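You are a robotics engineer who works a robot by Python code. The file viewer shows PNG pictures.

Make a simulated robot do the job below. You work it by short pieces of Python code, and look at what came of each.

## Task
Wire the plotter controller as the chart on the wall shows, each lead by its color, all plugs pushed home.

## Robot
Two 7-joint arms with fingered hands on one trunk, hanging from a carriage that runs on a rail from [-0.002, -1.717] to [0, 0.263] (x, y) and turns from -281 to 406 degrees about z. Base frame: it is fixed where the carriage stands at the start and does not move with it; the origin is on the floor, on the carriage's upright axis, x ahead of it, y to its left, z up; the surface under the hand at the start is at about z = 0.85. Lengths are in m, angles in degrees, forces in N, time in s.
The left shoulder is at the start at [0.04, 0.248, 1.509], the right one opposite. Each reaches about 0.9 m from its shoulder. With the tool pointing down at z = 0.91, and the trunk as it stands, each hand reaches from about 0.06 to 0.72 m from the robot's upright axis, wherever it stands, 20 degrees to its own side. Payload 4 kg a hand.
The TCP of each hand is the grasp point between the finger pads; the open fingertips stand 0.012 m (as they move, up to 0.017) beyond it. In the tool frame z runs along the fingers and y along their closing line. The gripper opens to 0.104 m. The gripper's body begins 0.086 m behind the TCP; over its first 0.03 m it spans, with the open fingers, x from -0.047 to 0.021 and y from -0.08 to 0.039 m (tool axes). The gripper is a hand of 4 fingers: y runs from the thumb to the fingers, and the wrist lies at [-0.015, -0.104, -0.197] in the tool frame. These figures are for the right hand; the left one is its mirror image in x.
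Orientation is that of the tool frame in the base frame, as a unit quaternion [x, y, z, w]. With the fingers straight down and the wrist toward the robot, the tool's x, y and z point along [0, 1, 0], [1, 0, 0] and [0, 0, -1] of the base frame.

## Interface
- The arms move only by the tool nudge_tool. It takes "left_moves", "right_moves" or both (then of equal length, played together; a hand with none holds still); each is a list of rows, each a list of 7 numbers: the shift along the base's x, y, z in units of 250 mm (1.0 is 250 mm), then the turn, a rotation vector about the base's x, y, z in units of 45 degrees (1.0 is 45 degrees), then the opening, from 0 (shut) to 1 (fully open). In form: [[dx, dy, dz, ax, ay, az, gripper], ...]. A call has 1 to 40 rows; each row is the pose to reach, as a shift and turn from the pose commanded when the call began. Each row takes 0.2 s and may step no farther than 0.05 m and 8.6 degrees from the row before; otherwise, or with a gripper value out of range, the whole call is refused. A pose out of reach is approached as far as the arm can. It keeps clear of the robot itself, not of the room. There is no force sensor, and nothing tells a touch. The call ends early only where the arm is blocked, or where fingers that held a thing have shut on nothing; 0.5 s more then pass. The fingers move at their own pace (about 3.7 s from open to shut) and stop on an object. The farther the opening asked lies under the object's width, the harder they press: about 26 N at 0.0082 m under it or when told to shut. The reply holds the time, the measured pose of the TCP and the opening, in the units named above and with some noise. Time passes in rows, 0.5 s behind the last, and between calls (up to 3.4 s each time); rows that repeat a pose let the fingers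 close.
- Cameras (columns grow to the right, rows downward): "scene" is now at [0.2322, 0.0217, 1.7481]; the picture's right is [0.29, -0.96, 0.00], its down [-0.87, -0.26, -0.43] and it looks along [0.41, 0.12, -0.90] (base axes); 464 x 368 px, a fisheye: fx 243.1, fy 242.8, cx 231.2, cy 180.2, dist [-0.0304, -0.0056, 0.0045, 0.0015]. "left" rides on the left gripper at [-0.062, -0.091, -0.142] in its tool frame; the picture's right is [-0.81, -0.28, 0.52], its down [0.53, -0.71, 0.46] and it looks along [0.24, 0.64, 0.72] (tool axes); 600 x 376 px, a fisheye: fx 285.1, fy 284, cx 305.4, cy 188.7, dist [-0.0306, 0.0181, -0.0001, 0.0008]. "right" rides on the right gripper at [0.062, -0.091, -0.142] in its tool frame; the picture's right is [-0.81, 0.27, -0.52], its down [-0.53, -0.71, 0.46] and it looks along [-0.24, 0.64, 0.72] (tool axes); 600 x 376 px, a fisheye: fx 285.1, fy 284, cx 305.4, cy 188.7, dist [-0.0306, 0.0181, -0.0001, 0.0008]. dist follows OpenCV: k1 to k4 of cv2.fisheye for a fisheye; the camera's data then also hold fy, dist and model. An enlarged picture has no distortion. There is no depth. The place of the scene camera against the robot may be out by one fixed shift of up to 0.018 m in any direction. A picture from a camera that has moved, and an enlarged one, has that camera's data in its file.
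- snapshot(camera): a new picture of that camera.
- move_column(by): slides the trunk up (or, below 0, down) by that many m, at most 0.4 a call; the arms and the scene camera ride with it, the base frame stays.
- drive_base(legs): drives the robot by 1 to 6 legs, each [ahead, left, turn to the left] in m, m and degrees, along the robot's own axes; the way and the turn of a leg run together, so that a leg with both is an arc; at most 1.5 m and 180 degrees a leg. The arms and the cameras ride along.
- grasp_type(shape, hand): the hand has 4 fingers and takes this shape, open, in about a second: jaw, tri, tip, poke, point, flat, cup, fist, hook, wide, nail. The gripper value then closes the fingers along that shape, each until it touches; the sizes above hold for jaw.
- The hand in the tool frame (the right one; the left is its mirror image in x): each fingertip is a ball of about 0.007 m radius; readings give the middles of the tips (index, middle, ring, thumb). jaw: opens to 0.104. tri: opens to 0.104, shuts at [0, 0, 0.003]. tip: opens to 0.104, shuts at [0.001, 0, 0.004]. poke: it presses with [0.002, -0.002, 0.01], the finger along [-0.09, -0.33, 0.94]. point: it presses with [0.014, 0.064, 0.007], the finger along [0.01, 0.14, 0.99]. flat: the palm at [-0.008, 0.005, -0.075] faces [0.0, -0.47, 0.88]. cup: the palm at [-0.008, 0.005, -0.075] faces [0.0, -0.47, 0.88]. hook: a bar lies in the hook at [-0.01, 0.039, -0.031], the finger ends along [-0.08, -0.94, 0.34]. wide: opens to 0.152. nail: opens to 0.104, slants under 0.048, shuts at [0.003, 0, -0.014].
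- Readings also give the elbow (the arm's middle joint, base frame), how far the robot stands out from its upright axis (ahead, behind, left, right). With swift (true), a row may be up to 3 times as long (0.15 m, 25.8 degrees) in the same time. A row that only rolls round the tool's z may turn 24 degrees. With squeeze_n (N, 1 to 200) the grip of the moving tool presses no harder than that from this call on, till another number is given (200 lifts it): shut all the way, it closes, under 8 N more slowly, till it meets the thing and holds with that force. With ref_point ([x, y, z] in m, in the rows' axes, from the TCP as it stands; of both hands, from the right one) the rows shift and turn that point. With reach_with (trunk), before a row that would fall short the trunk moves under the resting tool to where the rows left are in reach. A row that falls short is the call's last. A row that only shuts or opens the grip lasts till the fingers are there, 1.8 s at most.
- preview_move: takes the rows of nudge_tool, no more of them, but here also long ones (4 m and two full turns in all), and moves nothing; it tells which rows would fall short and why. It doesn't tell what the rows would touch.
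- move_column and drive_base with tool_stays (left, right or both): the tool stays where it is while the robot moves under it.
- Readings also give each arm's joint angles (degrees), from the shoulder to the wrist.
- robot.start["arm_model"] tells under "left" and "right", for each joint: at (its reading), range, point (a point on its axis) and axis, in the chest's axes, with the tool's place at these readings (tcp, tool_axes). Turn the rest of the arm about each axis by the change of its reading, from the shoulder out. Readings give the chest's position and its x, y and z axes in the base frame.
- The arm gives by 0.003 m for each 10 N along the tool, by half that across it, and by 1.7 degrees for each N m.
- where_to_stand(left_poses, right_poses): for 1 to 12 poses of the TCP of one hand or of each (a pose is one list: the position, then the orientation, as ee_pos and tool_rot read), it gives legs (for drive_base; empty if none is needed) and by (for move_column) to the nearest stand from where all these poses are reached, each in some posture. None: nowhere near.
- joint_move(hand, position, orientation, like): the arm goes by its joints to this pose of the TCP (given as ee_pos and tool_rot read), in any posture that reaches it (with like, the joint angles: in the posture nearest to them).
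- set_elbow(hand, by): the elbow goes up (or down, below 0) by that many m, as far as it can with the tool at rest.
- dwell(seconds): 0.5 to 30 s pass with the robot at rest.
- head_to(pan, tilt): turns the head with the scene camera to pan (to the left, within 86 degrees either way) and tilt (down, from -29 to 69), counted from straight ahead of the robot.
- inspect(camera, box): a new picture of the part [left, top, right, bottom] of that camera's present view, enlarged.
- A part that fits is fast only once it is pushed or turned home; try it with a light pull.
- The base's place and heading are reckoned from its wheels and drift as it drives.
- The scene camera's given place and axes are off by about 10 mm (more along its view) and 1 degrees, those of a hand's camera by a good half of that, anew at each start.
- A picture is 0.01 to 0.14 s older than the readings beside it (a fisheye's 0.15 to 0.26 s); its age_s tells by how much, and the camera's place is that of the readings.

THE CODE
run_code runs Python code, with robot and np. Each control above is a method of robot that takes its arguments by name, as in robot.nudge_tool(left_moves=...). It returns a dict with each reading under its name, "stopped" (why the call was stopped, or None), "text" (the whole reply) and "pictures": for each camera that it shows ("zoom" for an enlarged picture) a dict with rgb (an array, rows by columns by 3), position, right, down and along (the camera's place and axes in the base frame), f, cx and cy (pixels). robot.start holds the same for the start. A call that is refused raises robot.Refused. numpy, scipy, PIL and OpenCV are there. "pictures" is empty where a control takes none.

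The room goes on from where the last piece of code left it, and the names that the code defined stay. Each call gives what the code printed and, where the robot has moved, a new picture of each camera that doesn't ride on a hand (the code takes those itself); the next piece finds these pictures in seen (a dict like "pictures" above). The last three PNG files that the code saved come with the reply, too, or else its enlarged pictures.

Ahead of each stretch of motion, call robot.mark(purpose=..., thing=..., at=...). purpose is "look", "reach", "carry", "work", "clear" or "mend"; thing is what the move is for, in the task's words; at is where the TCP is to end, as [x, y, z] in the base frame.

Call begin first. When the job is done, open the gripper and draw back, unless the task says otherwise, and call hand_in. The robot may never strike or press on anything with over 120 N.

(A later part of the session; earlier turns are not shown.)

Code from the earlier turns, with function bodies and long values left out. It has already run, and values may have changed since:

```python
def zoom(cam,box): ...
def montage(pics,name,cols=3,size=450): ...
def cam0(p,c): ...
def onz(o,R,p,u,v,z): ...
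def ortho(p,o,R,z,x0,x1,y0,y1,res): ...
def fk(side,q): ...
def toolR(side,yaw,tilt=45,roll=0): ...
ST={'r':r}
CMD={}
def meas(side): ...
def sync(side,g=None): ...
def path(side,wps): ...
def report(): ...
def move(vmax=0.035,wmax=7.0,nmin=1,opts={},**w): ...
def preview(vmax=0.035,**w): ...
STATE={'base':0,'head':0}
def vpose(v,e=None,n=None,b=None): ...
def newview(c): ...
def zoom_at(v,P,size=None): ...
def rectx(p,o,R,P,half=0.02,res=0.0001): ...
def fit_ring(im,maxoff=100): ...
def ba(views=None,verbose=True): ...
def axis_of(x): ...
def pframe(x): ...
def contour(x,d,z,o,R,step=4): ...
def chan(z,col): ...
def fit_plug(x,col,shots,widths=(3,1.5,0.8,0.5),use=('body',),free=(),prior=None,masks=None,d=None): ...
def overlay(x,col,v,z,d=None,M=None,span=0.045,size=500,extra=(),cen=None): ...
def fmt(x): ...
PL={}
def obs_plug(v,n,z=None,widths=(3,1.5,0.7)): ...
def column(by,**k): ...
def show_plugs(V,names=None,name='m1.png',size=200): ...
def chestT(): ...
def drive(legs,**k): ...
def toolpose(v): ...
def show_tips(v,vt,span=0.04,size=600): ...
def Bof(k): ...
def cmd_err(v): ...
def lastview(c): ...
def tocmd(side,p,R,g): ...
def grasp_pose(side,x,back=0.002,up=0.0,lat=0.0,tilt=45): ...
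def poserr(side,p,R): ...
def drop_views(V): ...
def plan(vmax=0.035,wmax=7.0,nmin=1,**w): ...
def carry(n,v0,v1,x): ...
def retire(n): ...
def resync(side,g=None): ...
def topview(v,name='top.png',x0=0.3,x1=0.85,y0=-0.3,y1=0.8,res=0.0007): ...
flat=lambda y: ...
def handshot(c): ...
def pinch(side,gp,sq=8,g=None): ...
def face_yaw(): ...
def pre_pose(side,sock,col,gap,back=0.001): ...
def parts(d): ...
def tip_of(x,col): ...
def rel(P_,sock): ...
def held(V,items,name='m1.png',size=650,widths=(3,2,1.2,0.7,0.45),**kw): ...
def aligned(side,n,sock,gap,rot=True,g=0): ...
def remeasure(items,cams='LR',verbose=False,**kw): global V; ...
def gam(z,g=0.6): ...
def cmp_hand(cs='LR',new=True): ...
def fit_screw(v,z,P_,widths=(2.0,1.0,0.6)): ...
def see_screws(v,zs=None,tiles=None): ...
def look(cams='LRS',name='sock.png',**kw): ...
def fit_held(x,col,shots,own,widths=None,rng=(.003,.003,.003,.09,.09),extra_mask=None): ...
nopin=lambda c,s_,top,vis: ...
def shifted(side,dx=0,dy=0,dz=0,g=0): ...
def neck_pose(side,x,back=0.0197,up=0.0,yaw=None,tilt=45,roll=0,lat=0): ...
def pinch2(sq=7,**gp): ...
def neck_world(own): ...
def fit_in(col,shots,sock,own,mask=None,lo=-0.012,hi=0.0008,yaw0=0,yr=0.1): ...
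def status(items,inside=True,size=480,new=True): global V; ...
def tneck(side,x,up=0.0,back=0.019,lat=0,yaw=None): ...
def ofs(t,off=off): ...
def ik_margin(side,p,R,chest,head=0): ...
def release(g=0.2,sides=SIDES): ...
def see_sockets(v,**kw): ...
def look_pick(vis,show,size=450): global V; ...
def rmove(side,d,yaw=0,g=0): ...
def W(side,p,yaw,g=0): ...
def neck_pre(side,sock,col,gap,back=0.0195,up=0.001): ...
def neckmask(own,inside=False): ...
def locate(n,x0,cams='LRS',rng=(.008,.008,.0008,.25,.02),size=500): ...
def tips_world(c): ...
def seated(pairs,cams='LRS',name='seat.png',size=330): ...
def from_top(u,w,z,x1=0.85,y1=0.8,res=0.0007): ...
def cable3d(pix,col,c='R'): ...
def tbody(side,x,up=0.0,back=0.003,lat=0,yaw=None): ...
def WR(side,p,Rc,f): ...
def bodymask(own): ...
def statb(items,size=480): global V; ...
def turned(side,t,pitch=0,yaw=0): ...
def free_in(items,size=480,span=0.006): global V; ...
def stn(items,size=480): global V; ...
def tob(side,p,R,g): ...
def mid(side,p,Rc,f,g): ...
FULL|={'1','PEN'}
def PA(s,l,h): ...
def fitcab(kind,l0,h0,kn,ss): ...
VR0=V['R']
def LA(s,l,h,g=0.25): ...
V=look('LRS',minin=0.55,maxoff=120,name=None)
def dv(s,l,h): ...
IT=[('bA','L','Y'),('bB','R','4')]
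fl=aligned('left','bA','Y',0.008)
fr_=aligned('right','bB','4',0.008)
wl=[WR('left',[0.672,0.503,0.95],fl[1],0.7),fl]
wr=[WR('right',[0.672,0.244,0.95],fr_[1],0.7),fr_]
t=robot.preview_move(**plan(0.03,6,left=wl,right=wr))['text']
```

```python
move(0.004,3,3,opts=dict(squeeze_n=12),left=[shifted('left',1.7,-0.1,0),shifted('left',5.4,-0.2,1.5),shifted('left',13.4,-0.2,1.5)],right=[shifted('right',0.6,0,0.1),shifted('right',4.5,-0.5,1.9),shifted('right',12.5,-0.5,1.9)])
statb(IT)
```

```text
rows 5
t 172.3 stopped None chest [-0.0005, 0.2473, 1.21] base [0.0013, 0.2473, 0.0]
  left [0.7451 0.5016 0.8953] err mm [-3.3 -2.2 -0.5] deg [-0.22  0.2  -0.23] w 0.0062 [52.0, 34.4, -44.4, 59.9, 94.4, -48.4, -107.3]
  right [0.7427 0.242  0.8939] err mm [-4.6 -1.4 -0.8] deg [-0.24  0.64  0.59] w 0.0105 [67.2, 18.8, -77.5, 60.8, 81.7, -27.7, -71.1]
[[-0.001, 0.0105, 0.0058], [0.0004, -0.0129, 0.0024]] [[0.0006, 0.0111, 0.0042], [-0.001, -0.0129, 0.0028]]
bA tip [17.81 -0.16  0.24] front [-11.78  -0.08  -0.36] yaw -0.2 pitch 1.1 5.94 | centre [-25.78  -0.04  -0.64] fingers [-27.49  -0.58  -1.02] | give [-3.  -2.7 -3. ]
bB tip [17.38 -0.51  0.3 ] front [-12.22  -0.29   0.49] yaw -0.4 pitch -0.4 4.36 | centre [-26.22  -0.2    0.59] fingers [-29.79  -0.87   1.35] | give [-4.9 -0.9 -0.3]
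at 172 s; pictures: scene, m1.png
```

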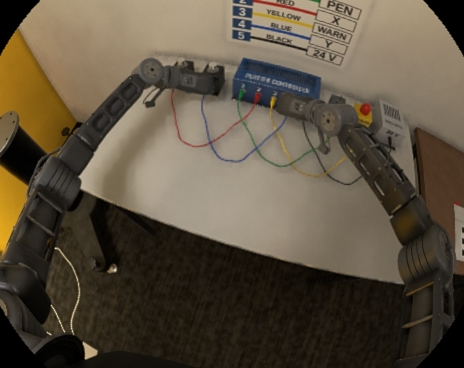

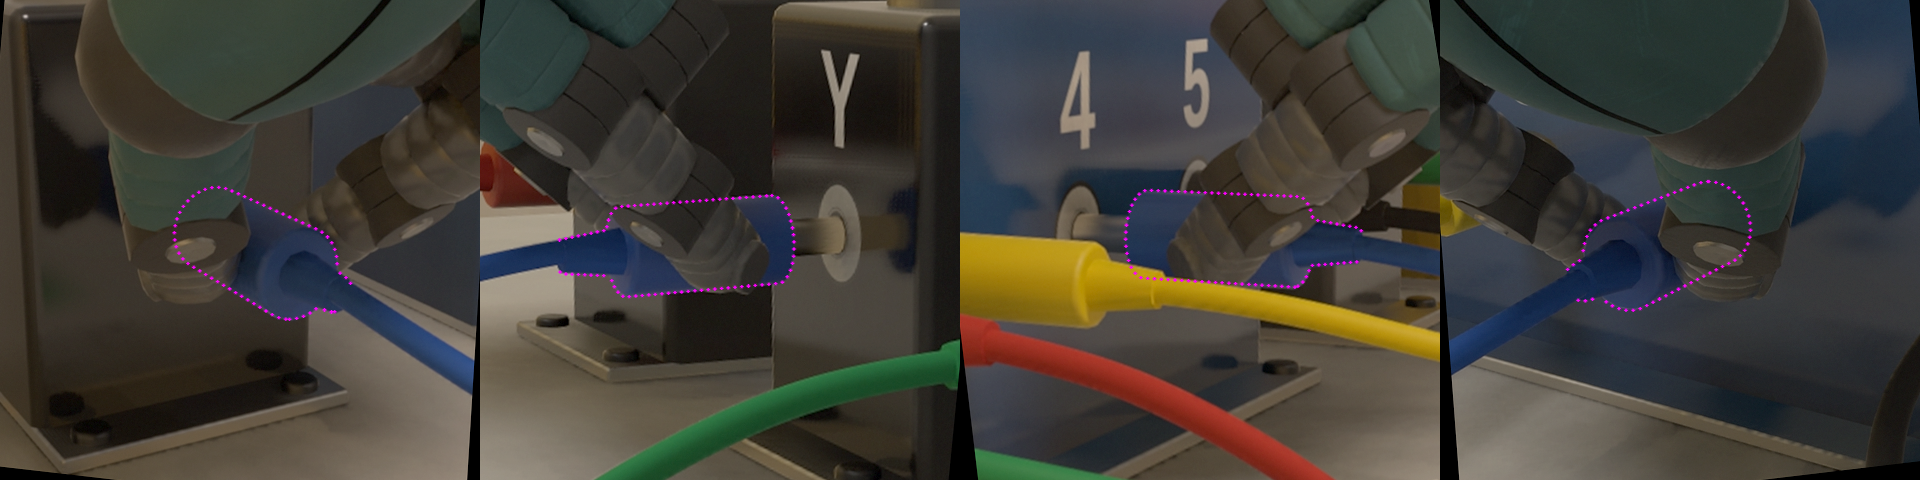

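```python
move(0.004,3,3,left=[shifted('left',1.9,0,0.8),shifted('left',7.9,-0.2,3.1),shifted('left',14.5,-0.2,3.1)],right=[shifted('right',2.3,0,-0.3),shifted('right',8.3,-0.9,1.9),shifted('right',15,-0.9,1.9)])
statb(IT)
```

```text
rows 5
t 173.7 stopped None chest [-0.0028, 0.2487, 1.2097] base [0.0013, 0.2473, 0.0]
  left [0.7566 0.5007 0.8949] err mm [-6.3 -2.9 -4. ] deg [-0.22  0.31 -0.23] w 0.0063 [54.2, 31.8, -44.1, 54.8, 94.7, -49.6, -109.6]
  right [0.7535 0.2426 0.8934] err mm [-8.8  0.2 -3.2] deg [-0.15  1.01  0.39] w 0.0103 [67.2, 16.2, -75.5, 55.6, 85.4, -28.7, -76.6]
[[-0.0013, 0.0096, 0.004], [-0.0008, -0.0126, 0.0037]] [[0.0006, 0.0111, 0.0042], [0.0, -0.0129, 0.0031]]
bA tip [27.37  0.78  0.16] front [-2.22  0.03  0.03] yaw 1.4 pitch 0.3 5.96 | centre [-16.22  -0.33  -0.04] fingers [-18.17  -0.5    0.7 ] | give [-7.2 -2.6 -4.1]
bB tip [27.48 -0.37  0.56] front [-2.12 -0.37  0.35] yaw 0.0 pitch 0.4 5.09 | centre [-16.12  -0.38   0.25] fingers [-18.72  -0.51   0.24] | give [-8.2  0.4 -2.8]
at 174 s; pictures: scene, m1.png
```

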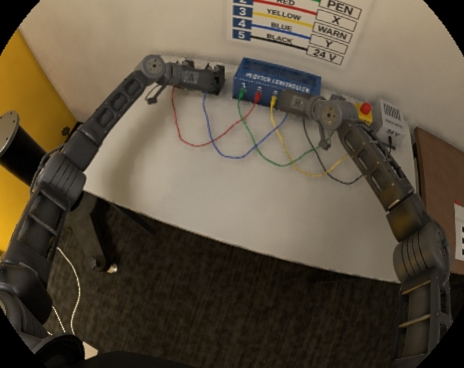

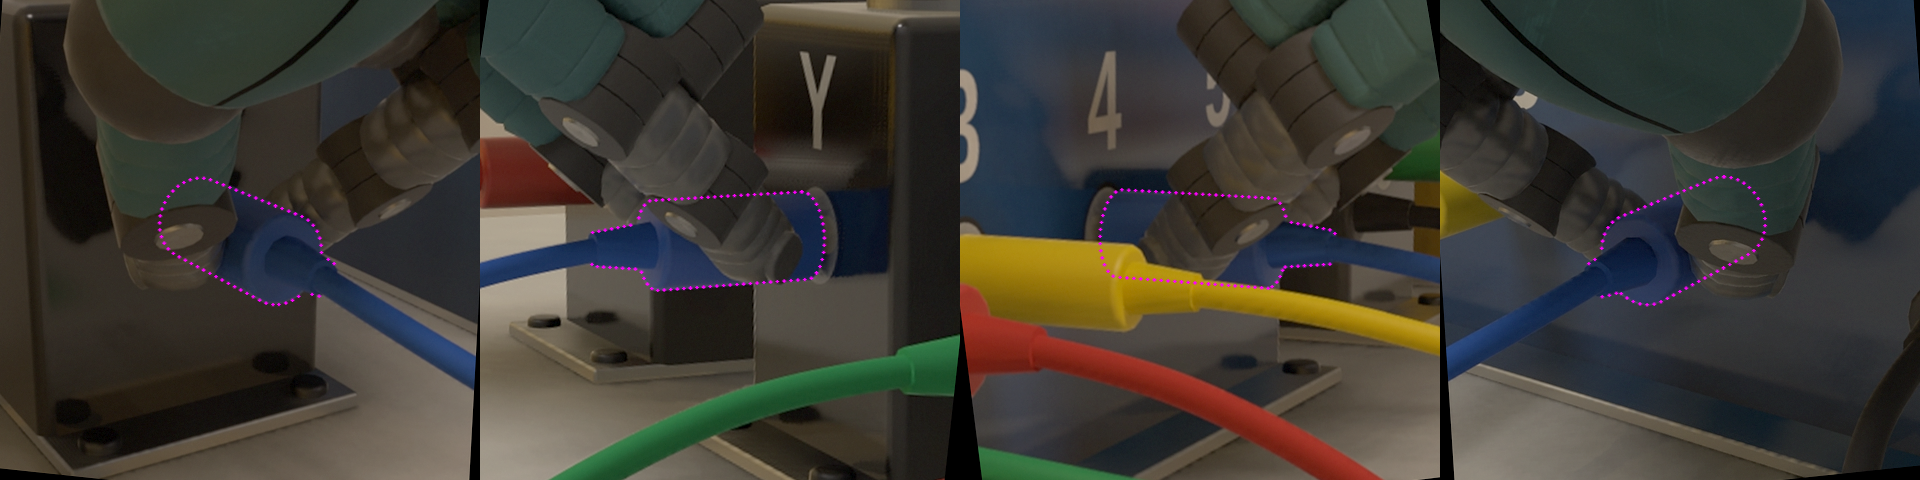

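```python
move(0.003,3,3,left=[shifted('left',5.2,0.1,1.0)],right=[shifted('right',5.2,-0.2,1.0)])
statb(IT)
```

```text
rows 3
t 174.5 stopped None chest [-0.0044, 0.2483, 1.2094] base [0.0013, 0.2472, 0.0]
  left [0.7603 0.5001 0.8935] err mm [-7.8 -3.6 -6.4] deg [-0.18  0.67 -0.35] w 0.0067 [55.1, 30.8, -44.0, 52.8, 94.8, -50.2, -110.5]
  right [0.7567 0.2414 0.8945] err mm [-10.8  -0.8  -3.1] deg [-0.15  1.01  0.39] w 0.0104 [67.3, 15.3, -74.8, 53.9, 86.5, -29.3, -78.4]
[[-0.0013, 0.0096, 0.004], [-0.0008, -0.0126, 0.0037]] [[0.0023, 0.0118, 0.0038], [0.0, -0.0129, 0.0031]]
bA tip [29.68  0.69  0.08] front [ 0.09  0.11 -0.  ] yaw 1.1 pitch 0.2 5.8 | centre [-13.91  -0.16  -0.04] fingers [-15.55  -0.14   0.59] | give [-9.7 -2.4 -5.2]
bB tip [29.71 -0.44  0.55] front [ 0.11 -0.39  0.39] yaw -0.1 pitch 0.3 4.93 | centre [-13.89  -0.37   0.32] fingers [-16.85  -0.2    0.18] | give [-10.8   0.5  -3.4]
at 175 s; pictures: scene, m1.png
```

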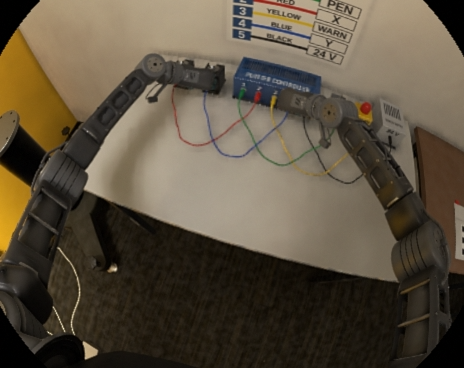

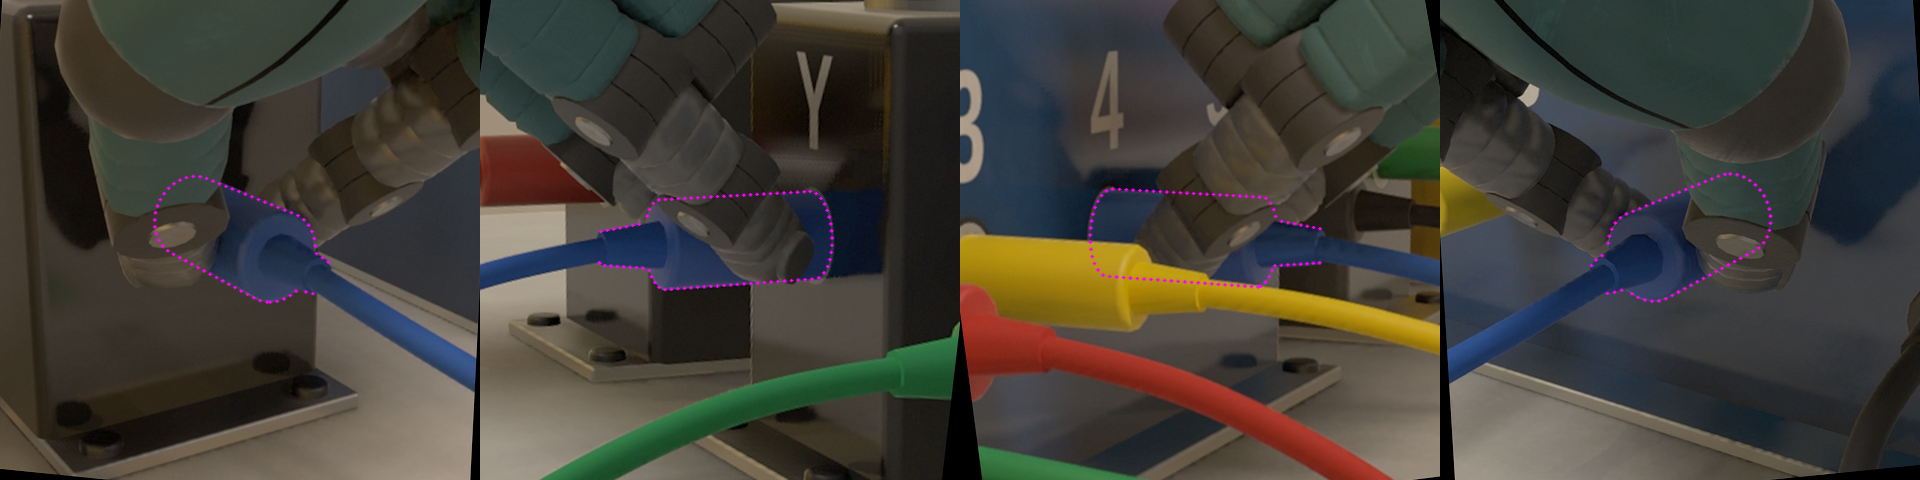

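```python
robot.mark(purpose='work',thing='light pull on the blue plugs in Y and 4',at=list(map(float,CMD['left'][0]-[0.012,0,0.005])))
move(0.005,3,3,left=[shifted('left',-12.0,0,-5.2)],right=[shifted('right',-12.7,1.9,-4.9)])
statb(IT);FULL|={'Y','4'}
```

```text
rows 3
t 175.5 stopped None chest [0.0008, 0.2475, 1.2103] base [0.0013, 0.2472, 0.0]
  left [0.7569 0.5016 0.8948] err mm [ 0.8 -2.1  0.1] deg [-0.26 -0.05 -0.12] w 0.0066 [54.0, 32.9, -45.8, 56.0, 96.3, -48.2, -109.6]
  right [0.7539 0.2422 0.8924] err mm [-0.9 -1.9 -0.3] deg [-0.03  0.4   0.05] w 0.0097 [66.9, 16.9, -76.0, 57.2, 83.4, -27.9, -74.3]
[[-0.0009, 0.0107, 0.0044], [0.0005, -0.0129, 0.0029]] [[0.0013, 0.0123, 0.0036], [-0.0019, -0.0128, 0.0023]]
bA tip [29.75  0.36  0.17] front [0.15 0.11 0.03] yaw 0.5 pitch 0.3 5.89 | centre [-13.85  -0.    -0.03] fingers [-16.78  -0.32   0.63] | give [ 0.4 -2.2 -0.7]
bB tip [29.69 -0.56  0.49] front [ 0.09 -0.35  0.39] yaw -0.4 pitch 0.2 4.65 | centre [-13.91  -0.25   0.34] fingers [-18.2   -0.11   1.44] | give [-0.3 -1.5  1.3]
at 176 s; pictures: scene, m1.png
```

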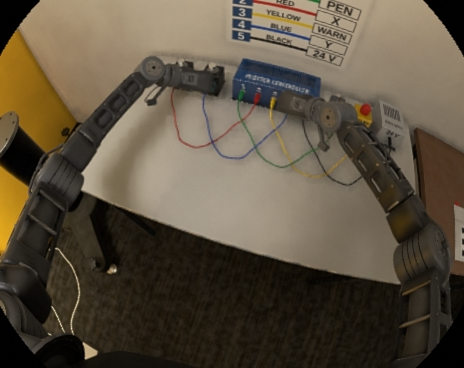

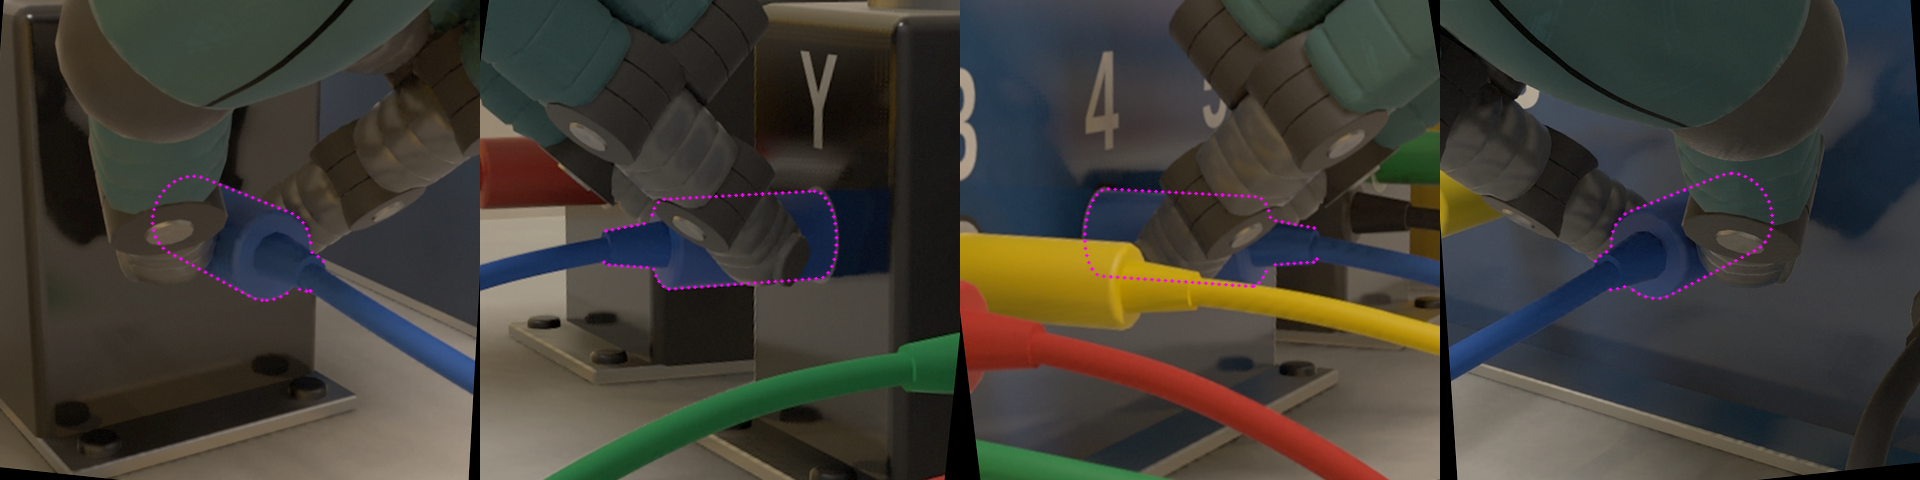

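```python
wl=[rmove('left',[-0.024,0,0.032],g=0.27),rmove('left',[-0.09,0.01,0.085],g=0.55),rmove('left',[-0.22,0.05,0.105],g=1.0)]
wr=[rmove('right',[-0.024,0,0.032],g=0.27),rmove('right',[-0.09,-0.03,0.085],g=0.55),rmove('right',[-0.22,-0.17,0.105],g=1.0)]
t=robot.preview_move(**plan(0.032,6,left=wl,right=wr))['text'];print(t)
if t.startswith('every row'):
    robot.mark(purpose='clear',thing='blue plugs and the wired controller',at=list(map(float,wl[-1][0])))
    release(0.26)
    move(0.032,6,left=wl,right=wr)
```

```text
every row is in reach
left fingertips at the last pose, as now bent (base frame): [[0.539, 0.54, 0.996], [0.502, 0.555, 1.047], [0.51, 0.559, 1.063], [0.539, 0.564, 0.997]]
right fingertips at the last pose, as now bent (base frame): [[0.535, 0.084, 0.995], [0.498, 0.068, 1.045], [0.506, 0.065, 1.062], [0.536, 0.059, 0.997]]
[[[-0.0001, 0.021, 0.0041], [0.0003, -0.0224, 0.0037]], [[0.0001, 0.0209, 0.0034], [-0.0002, -0.0203, 0.0029]]] None
rows 11
t 179.6 stopped None chest [0.0008, 0.2473, 1.21] base [0.0013, 0.2473, 0.0]
  left [0.5354 0.5494 0.9988] err mm [-0.7 -4.3 -0.9] deg [-0.16 -0.2  -0.07] w 0.0969 [30.6, 81.5, -36.9, 116.3, 106.6, -34.8, -86.8]
  right [0.5319 0.0704 0.9965] err mm [-2.9 -3.7 -1.2] deg [-0.18  0.5   0.12] w 0.1001 [66.0, 71.5, -74.9, 124.2, 72.3, -31.1, -47.1]
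at 180 s; pictures: scene
```

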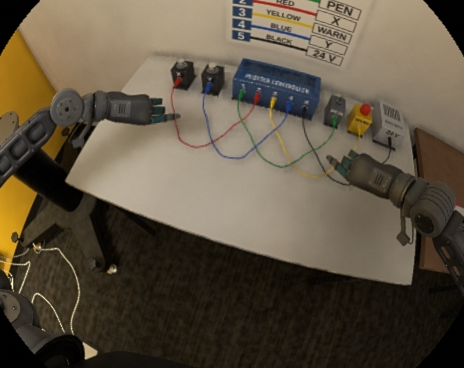

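```python
V=look('LRS',minin=0.55,maxoff=120,name=None);ba(verbose=False)
ALLP=[('r','X'),('b','Y'),('g','1'),('r','2'),('y','3'),('b','4'),('k','5'),('g','PEN'),('y','WARN'),('k','24')]
seated(ALLP)
topview(V['S'])
tl_=[]
for c in 'LR':
    v=V[c];cen=np.array([0.91,0.27,1.07]);z=zoom_at(v,cen,260)
    if z: tl_.append(np.ascontiguousarray(np.rot90(z['rgb'],-1 if c=='L' else 1)))
tl_.append(zoom('scene',[220,0,360,125])['rgb'])
montage(tl_,'chart.png',3,640)
```

```text
at 193 s; pictures: seat.png, top.png, chart.png
```

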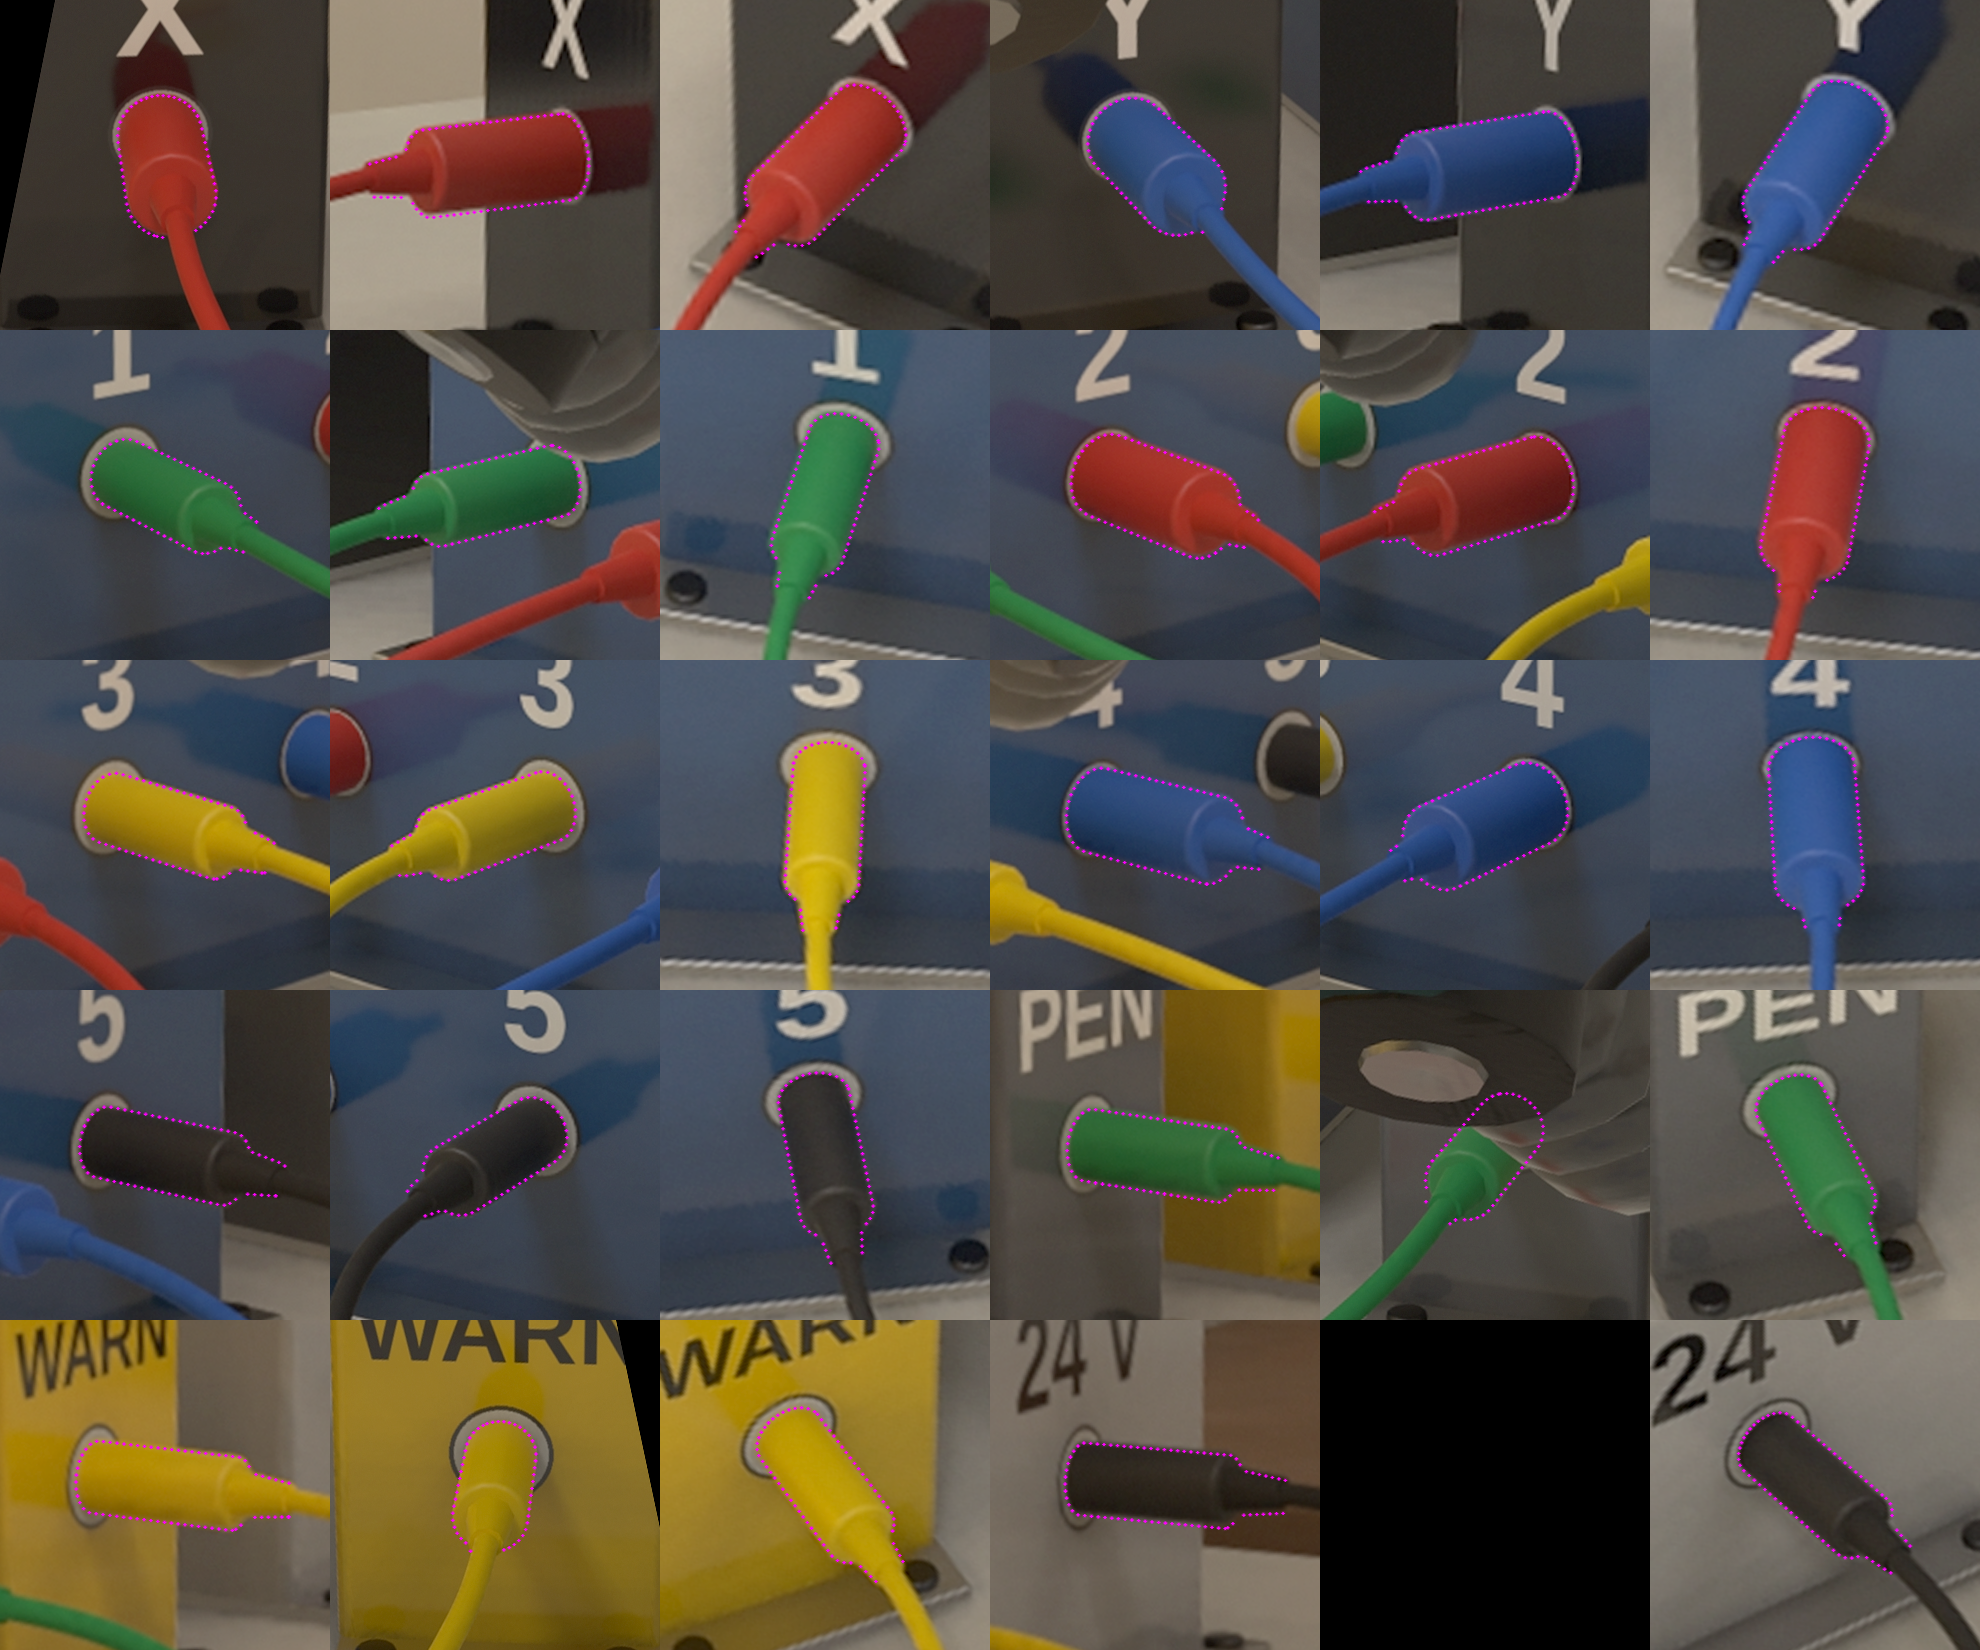

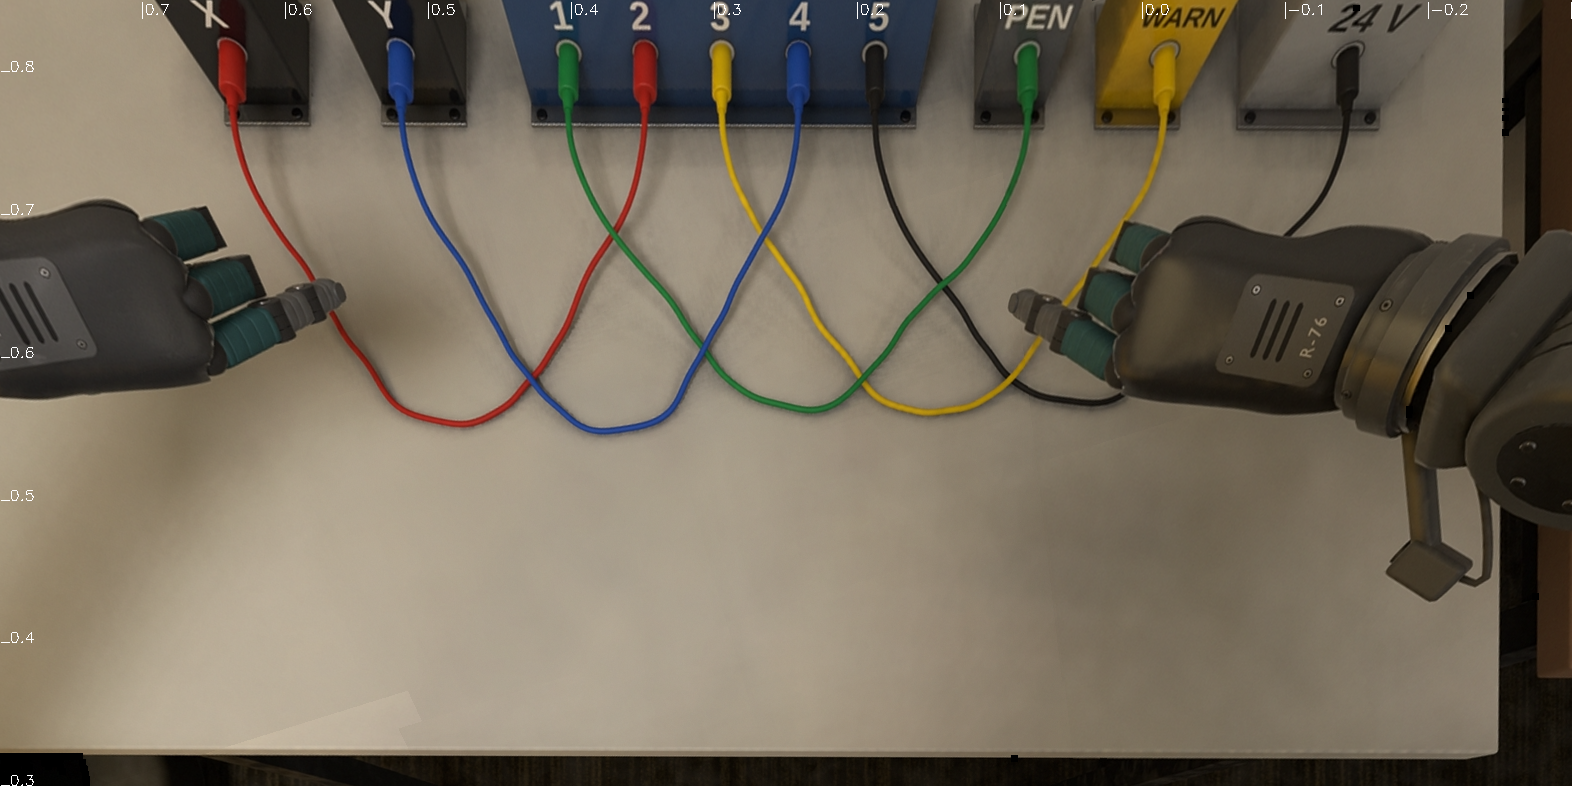

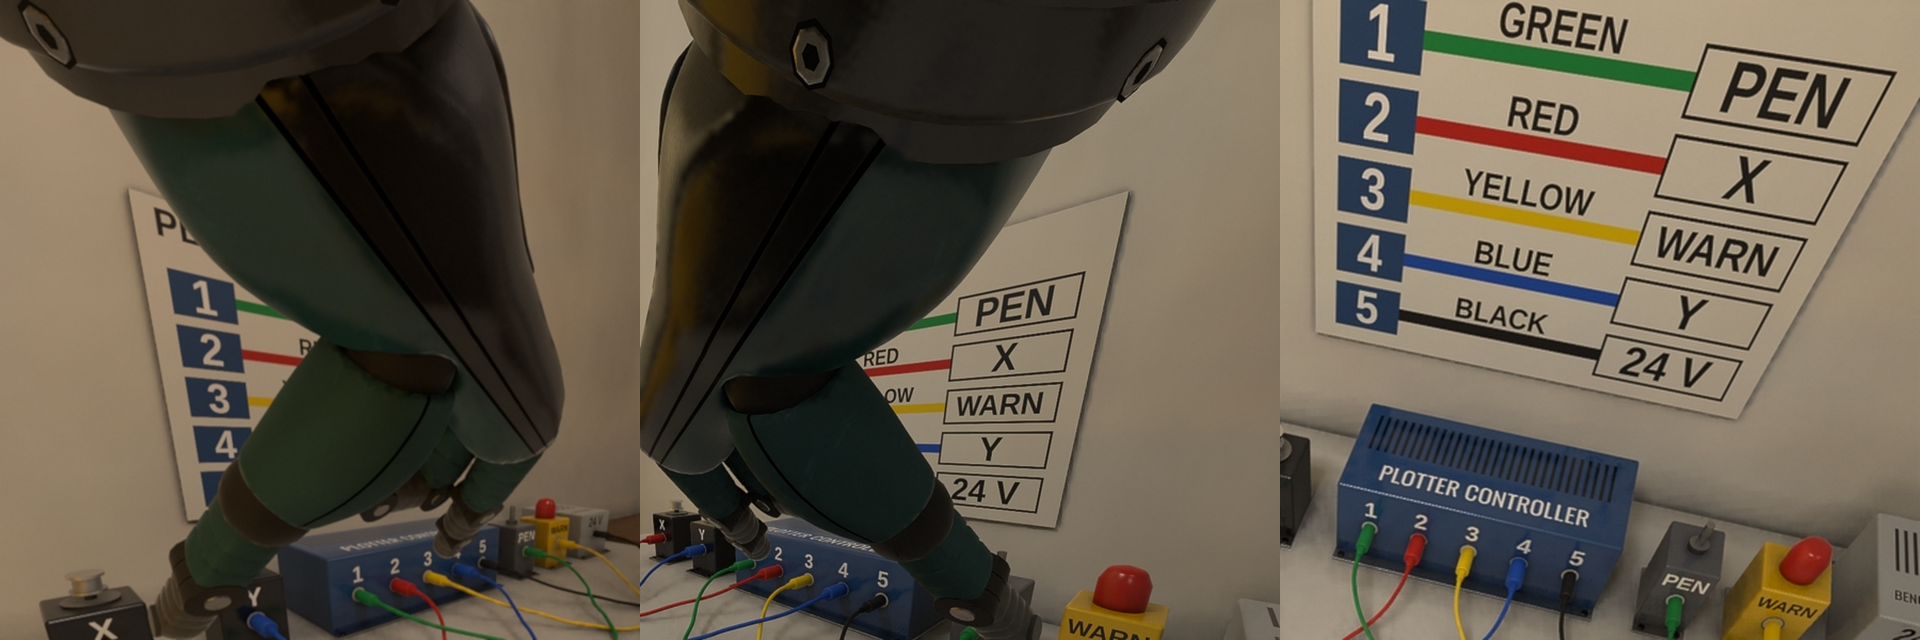

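Request:
hand_in()

```text
Handed in.
```

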